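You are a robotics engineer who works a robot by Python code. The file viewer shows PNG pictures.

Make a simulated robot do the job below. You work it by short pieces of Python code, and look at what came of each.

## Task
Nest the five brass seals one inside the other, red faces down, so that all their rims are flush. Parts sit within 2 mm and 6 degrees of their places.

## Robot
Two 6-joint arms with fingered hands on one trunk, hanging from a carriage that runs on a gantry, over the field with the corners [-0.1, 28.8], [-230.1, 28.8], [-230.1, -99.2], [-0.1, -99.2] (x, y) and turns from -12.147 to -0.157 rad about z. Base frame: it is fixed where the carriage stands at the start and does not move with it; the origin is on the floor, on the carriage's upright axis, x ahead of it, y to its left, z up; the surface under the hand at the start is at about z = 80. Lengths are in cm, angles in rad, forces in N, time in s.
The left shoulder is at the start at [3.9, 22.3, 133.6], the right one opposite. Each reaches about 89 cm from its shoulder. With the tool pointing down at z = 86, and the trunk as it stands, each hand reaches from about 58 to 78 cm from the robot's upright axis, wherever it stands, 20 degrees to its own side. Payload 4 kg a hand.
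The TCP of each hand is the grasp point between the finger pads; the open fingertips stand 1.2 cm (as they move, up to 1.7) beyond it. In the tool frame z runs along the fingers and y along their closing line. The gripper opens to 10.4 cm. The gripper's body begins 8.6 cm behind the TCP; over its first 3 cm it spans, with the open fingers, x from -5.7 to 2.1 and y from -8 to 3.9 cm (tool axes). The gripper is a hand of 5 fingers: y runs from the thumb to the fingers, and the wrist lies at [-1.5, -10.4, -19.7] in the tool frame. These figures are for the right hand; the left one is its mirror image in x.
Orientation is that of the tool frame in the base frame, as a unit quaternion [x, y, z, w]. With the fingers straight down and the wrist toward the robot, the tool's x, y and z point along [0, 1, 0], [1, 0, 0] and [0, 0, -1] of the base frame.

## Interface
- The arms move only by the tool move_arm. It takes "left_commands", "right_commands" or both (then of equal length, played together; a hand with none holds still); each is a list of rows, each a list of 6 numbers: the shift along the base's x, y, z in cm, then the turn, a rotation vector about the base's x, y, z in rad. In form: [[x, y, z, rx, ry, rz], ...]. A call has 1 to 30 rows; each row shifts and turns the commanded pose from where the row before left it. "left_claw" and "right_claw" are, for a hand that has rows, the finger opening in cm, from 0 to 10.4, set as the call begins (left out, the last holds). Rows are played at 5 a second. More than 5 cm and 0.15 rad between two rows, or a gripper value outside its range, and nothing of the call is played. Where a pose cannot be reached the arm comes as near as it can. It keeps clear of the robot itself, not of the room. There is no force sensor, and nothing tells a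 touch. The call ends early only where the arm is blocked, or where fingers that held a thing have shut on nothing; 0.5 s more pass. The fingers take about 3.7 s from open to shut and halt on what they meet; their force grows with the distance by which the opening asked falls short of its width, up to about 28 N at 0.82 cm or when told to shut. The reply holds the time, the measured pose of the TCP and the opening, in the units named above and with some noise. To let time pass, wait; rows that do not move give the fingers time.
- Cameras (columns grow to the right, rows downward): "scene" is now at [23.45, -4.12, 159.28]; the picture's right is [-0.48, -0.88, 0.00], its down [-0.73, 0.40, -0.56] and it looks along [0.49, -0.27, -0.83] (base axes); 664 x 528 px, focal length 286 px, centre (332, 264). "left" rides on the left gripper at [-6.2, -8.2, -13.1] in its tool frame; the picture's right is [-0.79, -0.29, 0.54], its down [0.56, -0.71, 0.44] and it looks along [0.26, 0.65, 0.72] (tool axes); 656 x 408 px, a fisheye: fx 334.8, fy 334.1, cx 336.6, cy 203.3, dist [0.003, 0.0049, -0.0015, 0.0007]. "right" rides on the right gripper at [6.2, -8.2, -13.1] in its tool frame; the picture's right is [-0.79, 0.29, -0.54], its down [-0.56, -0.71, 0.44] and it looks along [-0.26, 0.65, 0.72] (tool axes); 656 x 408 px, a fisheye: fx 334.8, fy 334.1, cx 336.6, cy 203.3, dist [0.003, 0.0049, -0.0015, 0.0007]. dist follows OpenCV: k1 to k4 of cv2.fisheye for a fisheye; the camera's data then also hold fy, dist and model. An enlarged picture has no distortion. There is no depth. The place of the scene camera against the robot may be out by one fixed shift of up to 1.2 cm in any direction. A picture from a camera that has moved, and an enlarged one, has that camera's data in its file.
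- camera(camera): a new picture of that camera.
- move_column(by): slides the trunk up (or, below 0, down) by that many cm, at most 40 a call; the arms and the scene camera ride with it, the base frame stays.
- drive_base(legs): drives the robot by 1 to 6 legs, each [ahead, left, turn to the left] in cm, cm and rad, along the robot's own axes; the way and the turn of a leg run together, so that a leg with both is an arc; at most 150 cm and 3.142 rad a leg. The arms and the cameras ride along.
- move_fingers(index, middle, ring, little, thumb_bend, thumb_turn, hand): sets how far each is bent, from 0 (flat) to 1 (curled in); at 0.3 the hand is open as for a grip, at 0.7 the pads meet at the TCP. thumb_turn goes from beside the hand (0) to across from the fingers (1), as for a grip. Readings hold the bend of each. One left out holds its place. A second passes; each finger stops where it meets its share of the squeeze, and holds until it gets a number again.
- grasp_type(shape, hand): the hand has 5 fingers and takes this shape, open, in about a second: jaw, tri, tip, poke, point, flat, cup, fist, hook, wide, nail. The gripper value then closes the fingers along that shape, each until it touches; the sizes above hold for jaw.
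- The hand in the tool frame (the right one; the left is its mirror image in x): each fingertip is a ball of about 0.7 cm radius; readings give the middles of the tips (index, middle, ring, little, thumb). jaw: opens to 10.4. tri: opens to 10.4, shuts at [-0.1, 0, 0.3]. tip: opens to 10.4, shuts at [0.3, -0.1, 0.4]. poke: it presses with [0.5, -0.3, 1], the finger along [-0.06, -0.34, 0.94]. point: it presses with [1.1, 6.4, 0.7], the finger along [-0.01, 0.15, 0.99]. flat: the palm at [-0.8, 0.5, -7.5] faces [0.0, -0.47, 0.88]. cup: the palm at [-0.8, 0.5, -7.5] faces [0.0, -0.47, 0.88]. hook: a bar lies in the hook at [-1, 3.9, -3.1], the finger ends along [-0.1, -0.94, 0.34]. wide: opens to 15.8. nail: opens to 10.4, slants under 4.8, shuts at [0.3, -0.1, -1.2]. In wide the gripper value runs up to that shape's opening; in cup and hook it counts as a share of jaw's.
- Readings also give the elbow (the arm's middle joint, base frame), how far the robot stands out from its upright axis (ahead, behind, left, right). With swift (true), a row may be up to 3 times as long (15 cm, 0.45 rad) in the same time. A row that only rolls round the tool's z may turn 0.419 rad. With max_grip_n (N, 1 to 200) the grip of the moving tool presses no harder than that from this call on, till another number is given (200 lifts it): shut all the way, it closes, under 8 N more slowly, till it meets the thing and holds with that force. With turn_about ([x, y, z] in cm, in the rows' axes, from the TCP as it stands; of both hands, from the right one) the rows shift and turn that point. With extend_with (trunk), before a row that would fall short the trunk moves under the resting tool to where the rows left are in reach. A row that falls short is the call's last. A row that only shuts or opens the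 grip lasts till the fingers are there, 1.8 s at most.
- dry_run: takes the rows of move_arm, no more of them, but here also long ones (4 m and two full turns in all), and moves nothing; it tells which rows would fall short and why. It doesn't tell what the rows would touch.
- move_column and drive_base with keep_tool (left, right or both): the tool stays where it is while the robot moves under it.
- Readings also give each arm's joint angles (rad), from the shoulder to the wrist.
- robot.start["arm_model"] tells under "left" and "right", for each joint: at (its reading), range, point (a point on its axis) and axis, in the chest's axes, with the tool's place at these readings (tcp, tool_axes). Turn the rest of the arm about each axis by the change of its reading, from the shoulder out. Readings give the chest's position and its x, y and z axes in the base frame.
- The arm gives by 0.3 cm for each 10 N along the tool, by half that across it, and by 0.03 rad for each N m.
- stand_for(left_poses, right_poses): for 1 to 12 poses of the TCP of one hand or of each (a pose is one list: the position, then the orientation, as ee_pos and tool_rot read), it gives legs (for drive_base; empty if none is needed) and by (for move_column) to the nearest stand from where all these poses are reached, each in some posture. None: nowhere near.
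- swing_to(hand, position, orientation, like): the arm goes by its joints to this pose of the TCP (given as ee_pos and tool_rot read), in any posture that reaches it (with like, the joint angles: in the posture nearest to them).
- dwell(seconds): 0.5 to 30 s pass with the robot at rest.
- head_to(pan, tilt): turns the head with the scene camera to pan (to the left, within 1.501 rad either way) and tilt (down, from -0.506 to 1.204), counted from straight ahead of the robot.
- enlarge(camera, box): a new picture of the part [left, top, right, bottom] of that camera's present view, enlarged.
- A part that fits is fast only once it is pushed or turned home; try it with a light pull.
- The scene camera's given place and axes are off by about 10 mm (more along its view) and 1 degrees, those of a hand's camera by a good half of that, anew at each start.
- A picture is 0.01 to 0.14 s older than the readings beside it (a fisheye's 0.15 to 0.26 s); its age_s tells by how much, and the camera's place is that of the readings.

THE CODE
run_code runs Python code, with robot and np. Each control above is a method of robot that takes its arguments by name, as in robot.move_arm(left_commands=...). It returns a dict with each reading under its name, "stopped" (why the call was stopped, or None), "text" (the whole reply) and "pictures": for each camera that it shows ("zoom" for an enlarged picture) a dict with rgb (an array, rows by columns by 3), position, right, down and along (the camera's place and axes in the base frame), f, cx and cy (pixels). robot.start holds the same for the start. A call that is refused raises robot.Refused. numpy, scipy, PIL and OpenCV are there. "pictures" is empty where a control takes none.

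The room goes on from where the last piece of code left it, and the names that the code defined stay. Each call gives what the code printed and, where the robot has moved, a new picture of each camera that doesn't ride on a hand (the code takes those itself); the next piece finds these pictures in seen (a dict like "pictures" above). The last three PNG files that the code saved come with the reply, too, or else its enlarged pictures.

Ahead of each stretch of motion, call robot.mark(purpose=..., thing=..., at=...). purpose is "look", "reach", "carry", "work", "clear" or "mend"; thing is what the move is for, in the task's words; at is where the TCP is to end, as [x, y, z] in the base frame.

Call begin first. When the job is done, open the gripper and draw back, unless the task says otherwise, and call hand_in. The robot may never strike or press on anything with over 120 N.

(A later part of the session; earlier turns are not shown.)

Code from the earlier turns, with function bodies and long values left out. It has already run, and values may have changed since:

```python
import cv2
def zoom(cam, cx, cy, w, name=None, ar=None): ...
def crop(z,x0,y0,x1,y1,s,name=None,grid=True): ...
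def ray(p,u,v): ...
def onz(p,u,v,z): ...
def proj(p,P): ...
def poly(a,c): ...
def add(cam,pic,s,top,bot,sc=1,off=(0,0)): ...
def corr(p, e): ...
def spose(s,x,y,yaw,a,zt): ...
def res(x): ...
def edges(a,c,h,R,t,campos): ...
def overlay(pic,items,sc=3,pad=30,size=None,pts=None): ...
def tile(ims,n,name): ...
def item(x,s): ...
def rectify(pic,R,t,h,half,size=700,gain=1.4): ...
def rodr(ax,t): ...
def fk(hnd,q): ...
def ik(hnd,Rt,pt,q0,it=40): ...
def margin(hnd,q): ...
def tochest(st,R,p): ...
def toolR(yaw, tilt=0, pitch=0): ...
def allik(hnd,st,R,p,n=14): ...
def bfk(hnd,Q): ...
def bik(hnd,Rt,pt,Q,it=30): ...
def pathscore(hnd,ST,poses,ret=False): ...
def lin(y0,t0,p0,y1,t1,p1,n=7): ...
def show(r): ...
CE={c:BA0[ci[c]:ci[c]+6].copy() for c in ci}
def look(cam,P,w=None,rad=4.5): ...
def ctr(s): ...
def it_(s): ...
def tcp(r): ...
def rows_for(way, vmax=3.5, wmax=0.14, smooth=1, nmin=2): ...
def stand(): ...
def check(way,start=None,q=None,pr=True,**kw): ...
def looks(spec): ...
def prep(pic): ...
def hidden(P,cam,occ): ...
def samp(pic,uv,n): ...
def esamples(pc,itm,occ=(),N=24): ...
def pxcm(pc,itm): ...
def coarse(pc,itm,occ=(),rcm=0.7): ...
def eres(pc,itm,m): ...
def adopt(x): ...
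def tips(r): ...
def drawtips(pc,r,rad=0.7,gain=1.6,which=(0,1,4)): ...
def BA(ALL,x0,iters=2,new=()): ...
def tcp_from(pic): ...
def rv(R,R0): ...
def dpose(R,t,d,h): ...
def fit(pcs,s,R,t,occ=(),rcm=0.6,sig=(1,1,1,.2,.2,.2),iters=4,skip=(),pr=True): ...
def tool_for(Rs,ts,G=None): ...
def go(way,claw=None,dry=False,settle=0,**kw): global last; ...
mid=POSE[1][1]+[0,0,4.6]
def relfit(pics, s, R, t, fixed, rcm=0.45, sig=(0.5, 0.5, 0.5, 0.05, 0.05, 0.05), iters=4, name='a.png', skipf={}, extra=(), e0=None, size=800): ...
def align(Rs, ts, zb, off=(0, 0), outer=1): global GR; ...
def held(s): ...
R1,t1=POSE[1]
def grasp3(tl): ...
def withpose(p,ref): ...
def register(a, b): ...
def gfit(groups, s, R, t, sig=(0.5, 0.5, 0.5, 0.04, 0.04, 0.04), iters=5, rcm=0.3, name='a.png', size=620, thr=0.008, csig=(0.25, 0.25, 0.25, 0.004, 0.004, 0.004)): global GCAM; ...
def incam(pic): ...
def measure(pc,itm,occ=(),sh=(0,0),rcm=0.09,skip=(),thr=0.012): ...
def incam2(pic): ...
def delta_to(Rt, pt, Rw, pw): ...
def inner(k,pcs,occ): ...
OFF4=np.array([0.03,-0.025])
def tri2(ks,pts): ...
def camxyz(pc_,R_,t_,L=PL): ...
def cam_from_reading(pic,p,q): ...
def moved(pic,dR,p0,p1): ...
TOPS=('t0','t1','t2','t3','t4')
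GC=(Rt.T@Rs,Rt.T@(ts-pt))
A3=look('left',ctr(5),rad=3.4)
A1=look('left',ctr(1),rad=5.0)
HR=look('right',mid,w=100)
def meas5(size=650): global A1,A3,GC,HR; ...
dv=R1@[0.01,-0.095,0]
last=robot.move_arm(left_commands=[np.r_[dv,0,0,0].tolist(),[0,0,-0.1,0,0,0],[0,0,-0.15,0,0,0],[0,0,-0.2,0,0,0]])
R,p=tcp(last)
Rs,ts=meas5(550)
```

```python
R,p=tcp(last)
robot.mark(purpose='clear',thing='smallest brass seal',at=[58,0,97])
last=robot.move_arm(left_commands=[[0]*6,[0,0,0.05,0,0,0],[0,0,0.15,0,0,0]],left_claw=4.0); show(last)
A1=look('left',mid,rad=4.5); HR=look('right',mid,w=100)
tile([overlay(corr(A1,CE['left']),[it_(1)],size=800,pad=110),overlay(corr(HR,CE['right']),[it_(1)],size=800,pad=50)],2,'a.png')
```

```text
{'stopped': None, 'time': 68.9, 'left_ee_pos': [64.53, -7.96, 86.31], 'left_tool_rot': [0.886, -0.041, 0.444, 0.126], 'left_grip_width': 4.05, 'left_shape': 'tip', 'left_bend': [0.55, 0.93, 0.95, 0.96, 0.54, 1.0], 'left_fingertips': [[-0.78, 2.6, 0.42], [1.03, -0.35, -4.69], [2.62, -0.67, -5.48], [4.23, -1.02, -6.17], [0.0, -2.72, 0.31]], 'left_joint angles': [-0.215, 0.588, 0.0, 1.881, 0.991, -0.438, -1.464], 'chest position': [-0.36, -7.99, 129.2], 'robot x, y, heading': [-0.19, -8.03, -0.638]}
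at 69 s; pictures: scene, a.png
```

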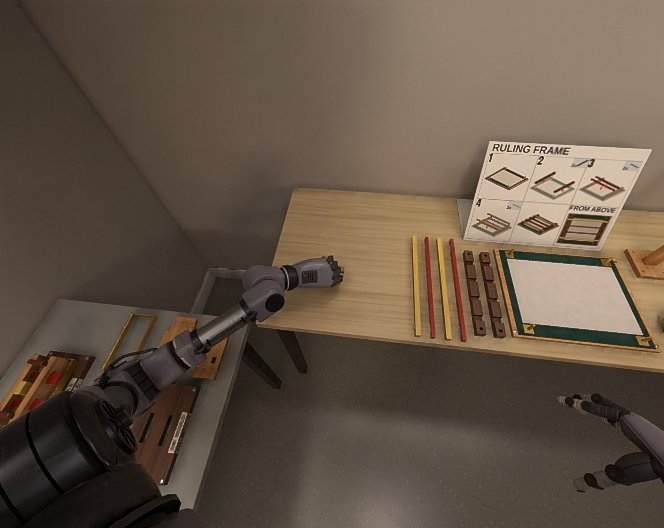

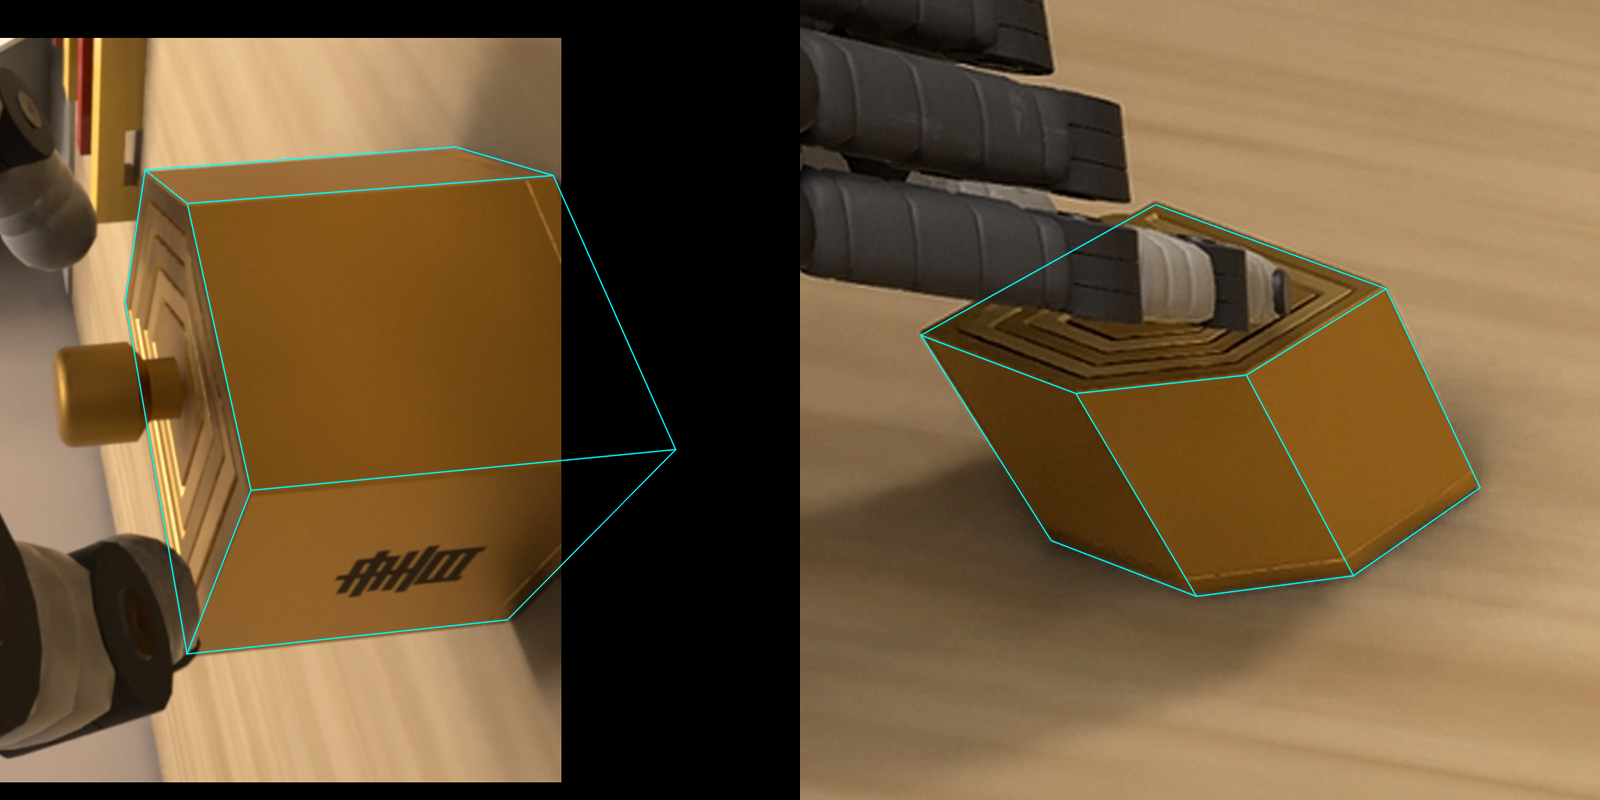

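```python
R,p=tcp(last)
way=[(R,p+[0,0,3],1.8),(toolR(-85,28),np.r_[60,2,99.])]
check(way,pr=False); d=robot.dry_run(left_commands=rows_for([tcp(last)]+way))['text']; print(d)
if 'every row is in reach' in d:
    robot.mark(purpose='clear',thing='nested brass seals',at=[60,2,99])
    go(way,claw=10.4)
    HS=look('scene',mid); HR=look('right',mid,w=100); ims=[];rs=[]
    for c,P in (('scene',HS),('right',HR)):
        pc_=corr(P,CE[c]); R_,t_=fit([pc_],1,R1,t1,sig=(.3,.3,.1,.003,.003,.01),rcm=0.3)
        rs.append(rectify(pc_,R_,t_,4.54,3.0,700)); u,v=proj(pc_,ctr(1))[0].astype(int); ims.append(cv2.resize(P['rgb'][v-130:v+130,u-130:u+130],(700,700),interpolation=cv2.INTER_CUBIC))
    tile(ims+rs,2,'a.png')
```

```text
left hand would fall short: row 5, 6, 7 (row 5: the arm can't take that pose from this posture; short by 0.4 cm and 0.017 rad; the last pose is in reach with the trunk moved by 10.0 cm; with extend_with the robot looks for a place from which the rows are in reach)
left fingertips at the last pose, as now bent (base frame): [[59.6, -0.7, 98.4], [58.6, 2.1, 103.7], [59.5, 2.6, 105.2], [60.6, 3.0, 106.6], [59.8, 4.7, 98.8]]
at 69 s; pictures: scene
```

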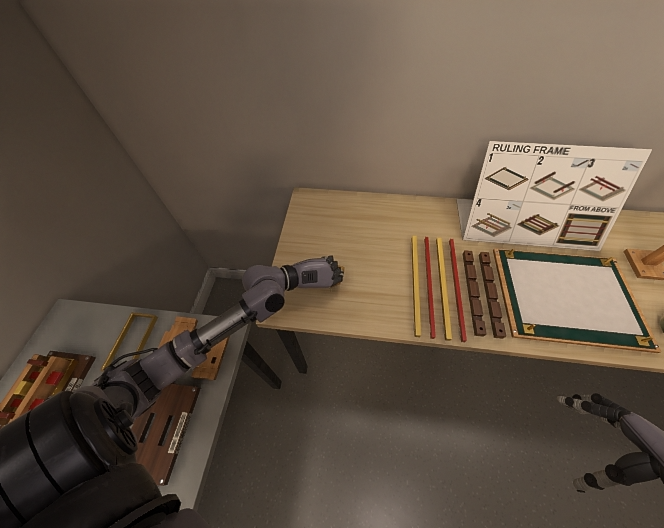

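```python
way=[(R,p+[0,0,3],1.8),(toolR(-90,30),np.r_[66,0,101.])]
check(way); d=robot.dry_run(left_commands=rows_for([tcp(last)]+way))['text']; print(d)
if 'every row is in reach' in d:
    robot.mark(purpose='clear',thing='nested brass seals',at=[66,0,101])
    go(way,claw=10.4)
    HS=look('scene',mid); HR=look('right',mid,w=100); ims=[];rs=[]
    for c,P in (('scene',HS),('right',HR)):
        pc_=corr(P,CE[c]); R_,t_=fit([pc_],1,R1,t1,sig=(.3,.3,.1,.003,.003,.01),rcm=0.3)
        rs.append(rectify(pc_,R_,t_,4.54,3.0,700)); u,v=proj(pc_,ctr(1))[0].astype(int); ims.append(cv2.resize(P['rgb'][v-130:v+130,u-130:u+130],(700,700),interpolation=cv2.INTER_CUBIC))
    tile(ims+rs,2,'a.png')
```

```text
[[ 64.53  -7.96  87.34  -0.21   0.6    1.9    0.98  -0.45  -1.43   0.  ]
 [ 64.53  -7.96  89.06  -0.22   0.63   1.94   0.93  -0.46  -1.34   0.  ]
 [ 64.83  -6.36  91.66  -0.23   0.74   2.01   0.82  -0.53  -1.08   0.  ]
 [ 65.17  -4.49  94.41  -0.25   0.91   2.06   0.81  -0.6   -0.84   0.  ]
 [ 65.52  -2.62  97.15  -0.29   1.13   2.1    0.86  -0.6   -0.61   0.  ]
 [ 65.86  -0.75  99.9   -0.48   1.57   2.1    0.91  -0.36  -0.26   1.52]
 [ 66.    -0.   101.    -0.36   1.54   2.12   1.13  -0.49  -0.44   3.87]]
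left hand would fall short: row 6, 7 (row 6: the arm can't take that pose from this posture; short by 1.3 cm and 0.035 rad; the last pose is in reach with the trunk moved by 5.0 cm; with extend_with the robot looks for a place from which the rows are in reach)
left fingertips at the last pose, as now bent (base frame): [[65.5, -2.7, 100.4], [64.4, 0.2, 105.7], [65.4, 0.6, 107.2], [66.5, 0.9, 108.6], [66.1, 2.7, 100.9]]
at 69 s; pictures: scene
```

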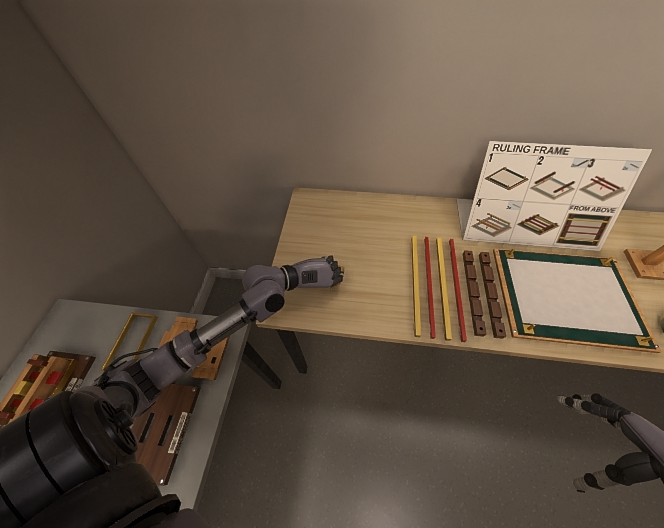

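```python
way=[(R,p+[0,0,3],1.8),(toolR(-65,20),np.r_[65,-6,101.])]
check(way); d=robot.dry_run(left_commands=rows_for([tcp(last)]+way))['text']; print(d)
if 'every row is in reach' in d:
    robot.mark(purpose='clear',thing='nested brass seals',at=[65,-6,101])
    go(way,claw=10.4)
    HS=look('scene',mid); HR=look('right',mid,w=100); ims=[];rs=[]
    for c,P in (('scene',HS),('right',HR)):
        pc_=corr(P,CE[c]); R_,t_=fit([pc_],1,R1,t1,sig=(.3,.3,.1,.003,.003,.01),rcm=0.3)
        rs.append(rectify(pc_,R_,t_,4.54,3.0,700)); u,v=proj(pc_,ctr(1))[0].astype(int); ims.append(cv2.resize(P['rgb'][v-130:v+130,u-130:u+130],(700,700),interpolation=cv2.INTER_CUBIC))
    tile(ims+rs,2,'a.png')
```

```text
[[ 64.53  -7.96  87.34  -0.21   0.6    1.9    0.98  -0.45  -1.43   0.  ]
 [ 64.53  -7.96  89.06  -0.22   0.63   1.94   0.92  -0.46  -1.34   0.  ]
 [ 64.59  -7.69  90.91  -0.2    0.63   2.     0.73  -0.56  -1.06   0.  ]
 [ 64.67  -7.38  92.78  -0.16   0.64   2.05   0.61  -0.71  -0.83   0.  ]
 [ 64.74  -7.07  94.65  -0.11   0.65   2.09   0.56  -0.88  -0.65   0.  ]
 [ 64.82  -6.75  96.51  -0.03   0.66   2.12   0.55  -1.06  -0.52   0.01]
 [ 64.89  -6.44  98.38   0.06   0.65   2.13   0.56  -1.24  -0.41   0.  ]
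 [ 64.97  -6.13 100.25   0.17   0.64   2.12   0.58  -1.43  -0.32   0.  ]
 [ 65.    -6.   101.     0.21   0.63   2.11   0.59  -1.5   -0.29   0.  ]]
every row is in reach
left fingertips at the last pose, as now bent (base frame): [[65.5, -8.7, 100.5], [64.2, -6.1, 105.9], [65.1, -5.2, 107.2], [66.2, -4.4, 108.4], [63.9, -3.5, 100.9]]
{'stopped': None, 'time': 71.1, 'left_ee_pos': [64.99, -6.21, 101.15], 'left_tool_rot': [0.961, 0.216, 0.17, -0.038], 'left_grip_width': 10.05, 'left_shape': 'tip', 'left_bend': [0.31, 0.93, 0.95, 0.96, 0.18, 0.98], 'left_fingertips': [[-1.11, 5.69, 0.34], [1.03, -0.35, -4.69], [2.62, -0.67, -5.48], [4.23, -1.02, -6.17], [0.02, -6.01, 0.09]], 'left_joint angles': [0.215, 0.625, 0.0, 2.115, 0.576, -1.51, -0.286], 'chest position': [-0.36, -7.99, 129.2], 'robot x, y, heading': [-0.19, -8.03, -0.638]}
rows 9 err [-0.01 -0.21  0.15] [ 0.004 -0.063  0.331]
fit 1 d [-0.141 -0.076  0.009] [-0.041 -0.044 -0.089] rms 0.44 sd [0.049 0.011 0.086 0.147 0.156 0.198] [['t0', 't1', 'b1', 'v1', 't2', 'b2', 'v2', 't3', 'b3', 'v3', 't4', 'v4']]
fit 1 d [-0.011 -0.032  0.093] [ 0.054 -0.037 -0.269] rms 1.04 sd [0.102 0.101 0.078 0.173 0.15  0.262] [['t0', 't1', 'b1', 'v1', 't2', 'b2', 'v2', 't3', 'b3', 'v3', 't4', 'v4']]
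at 71 s; pictures: scene, a.png
```

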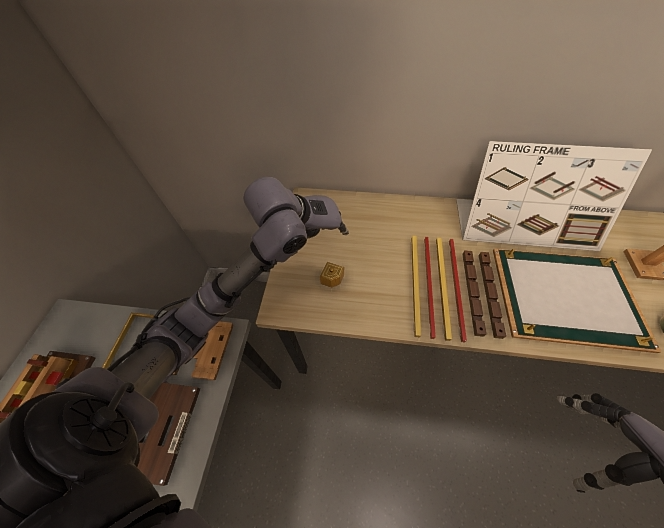

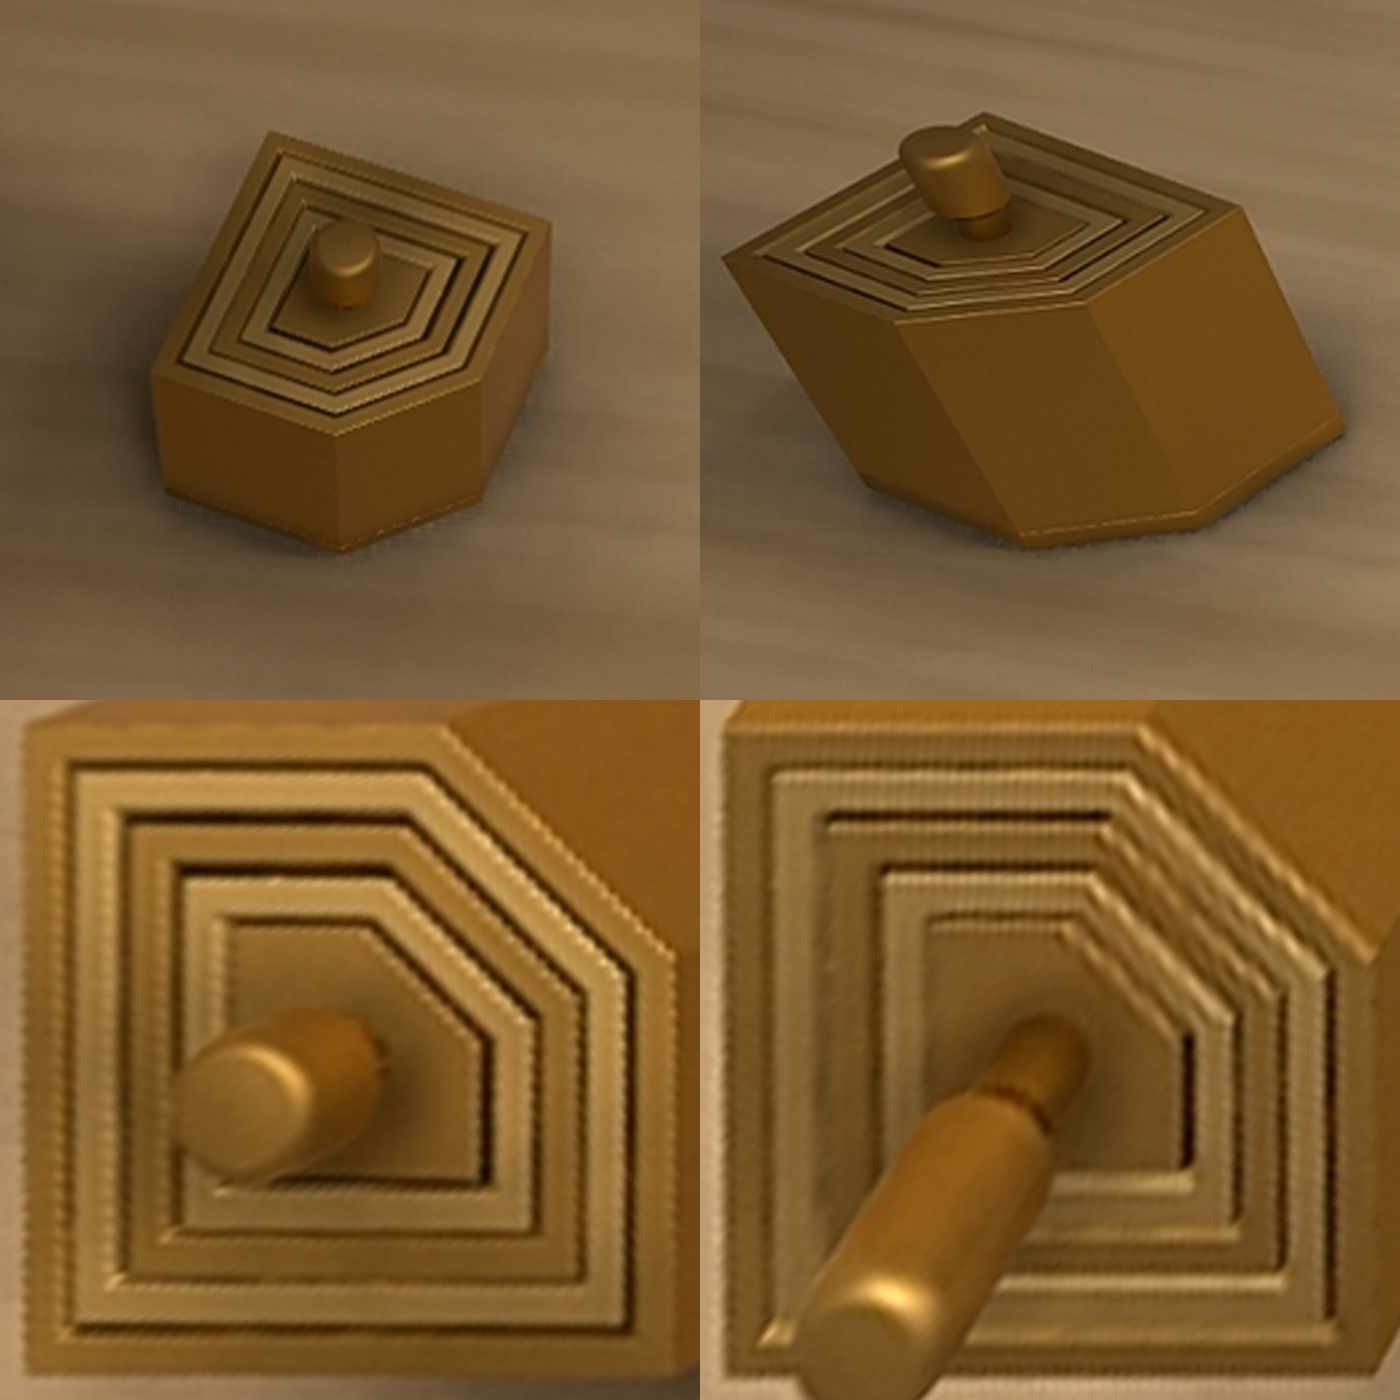

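Request:
hand_in()

```text
Handed in.
```

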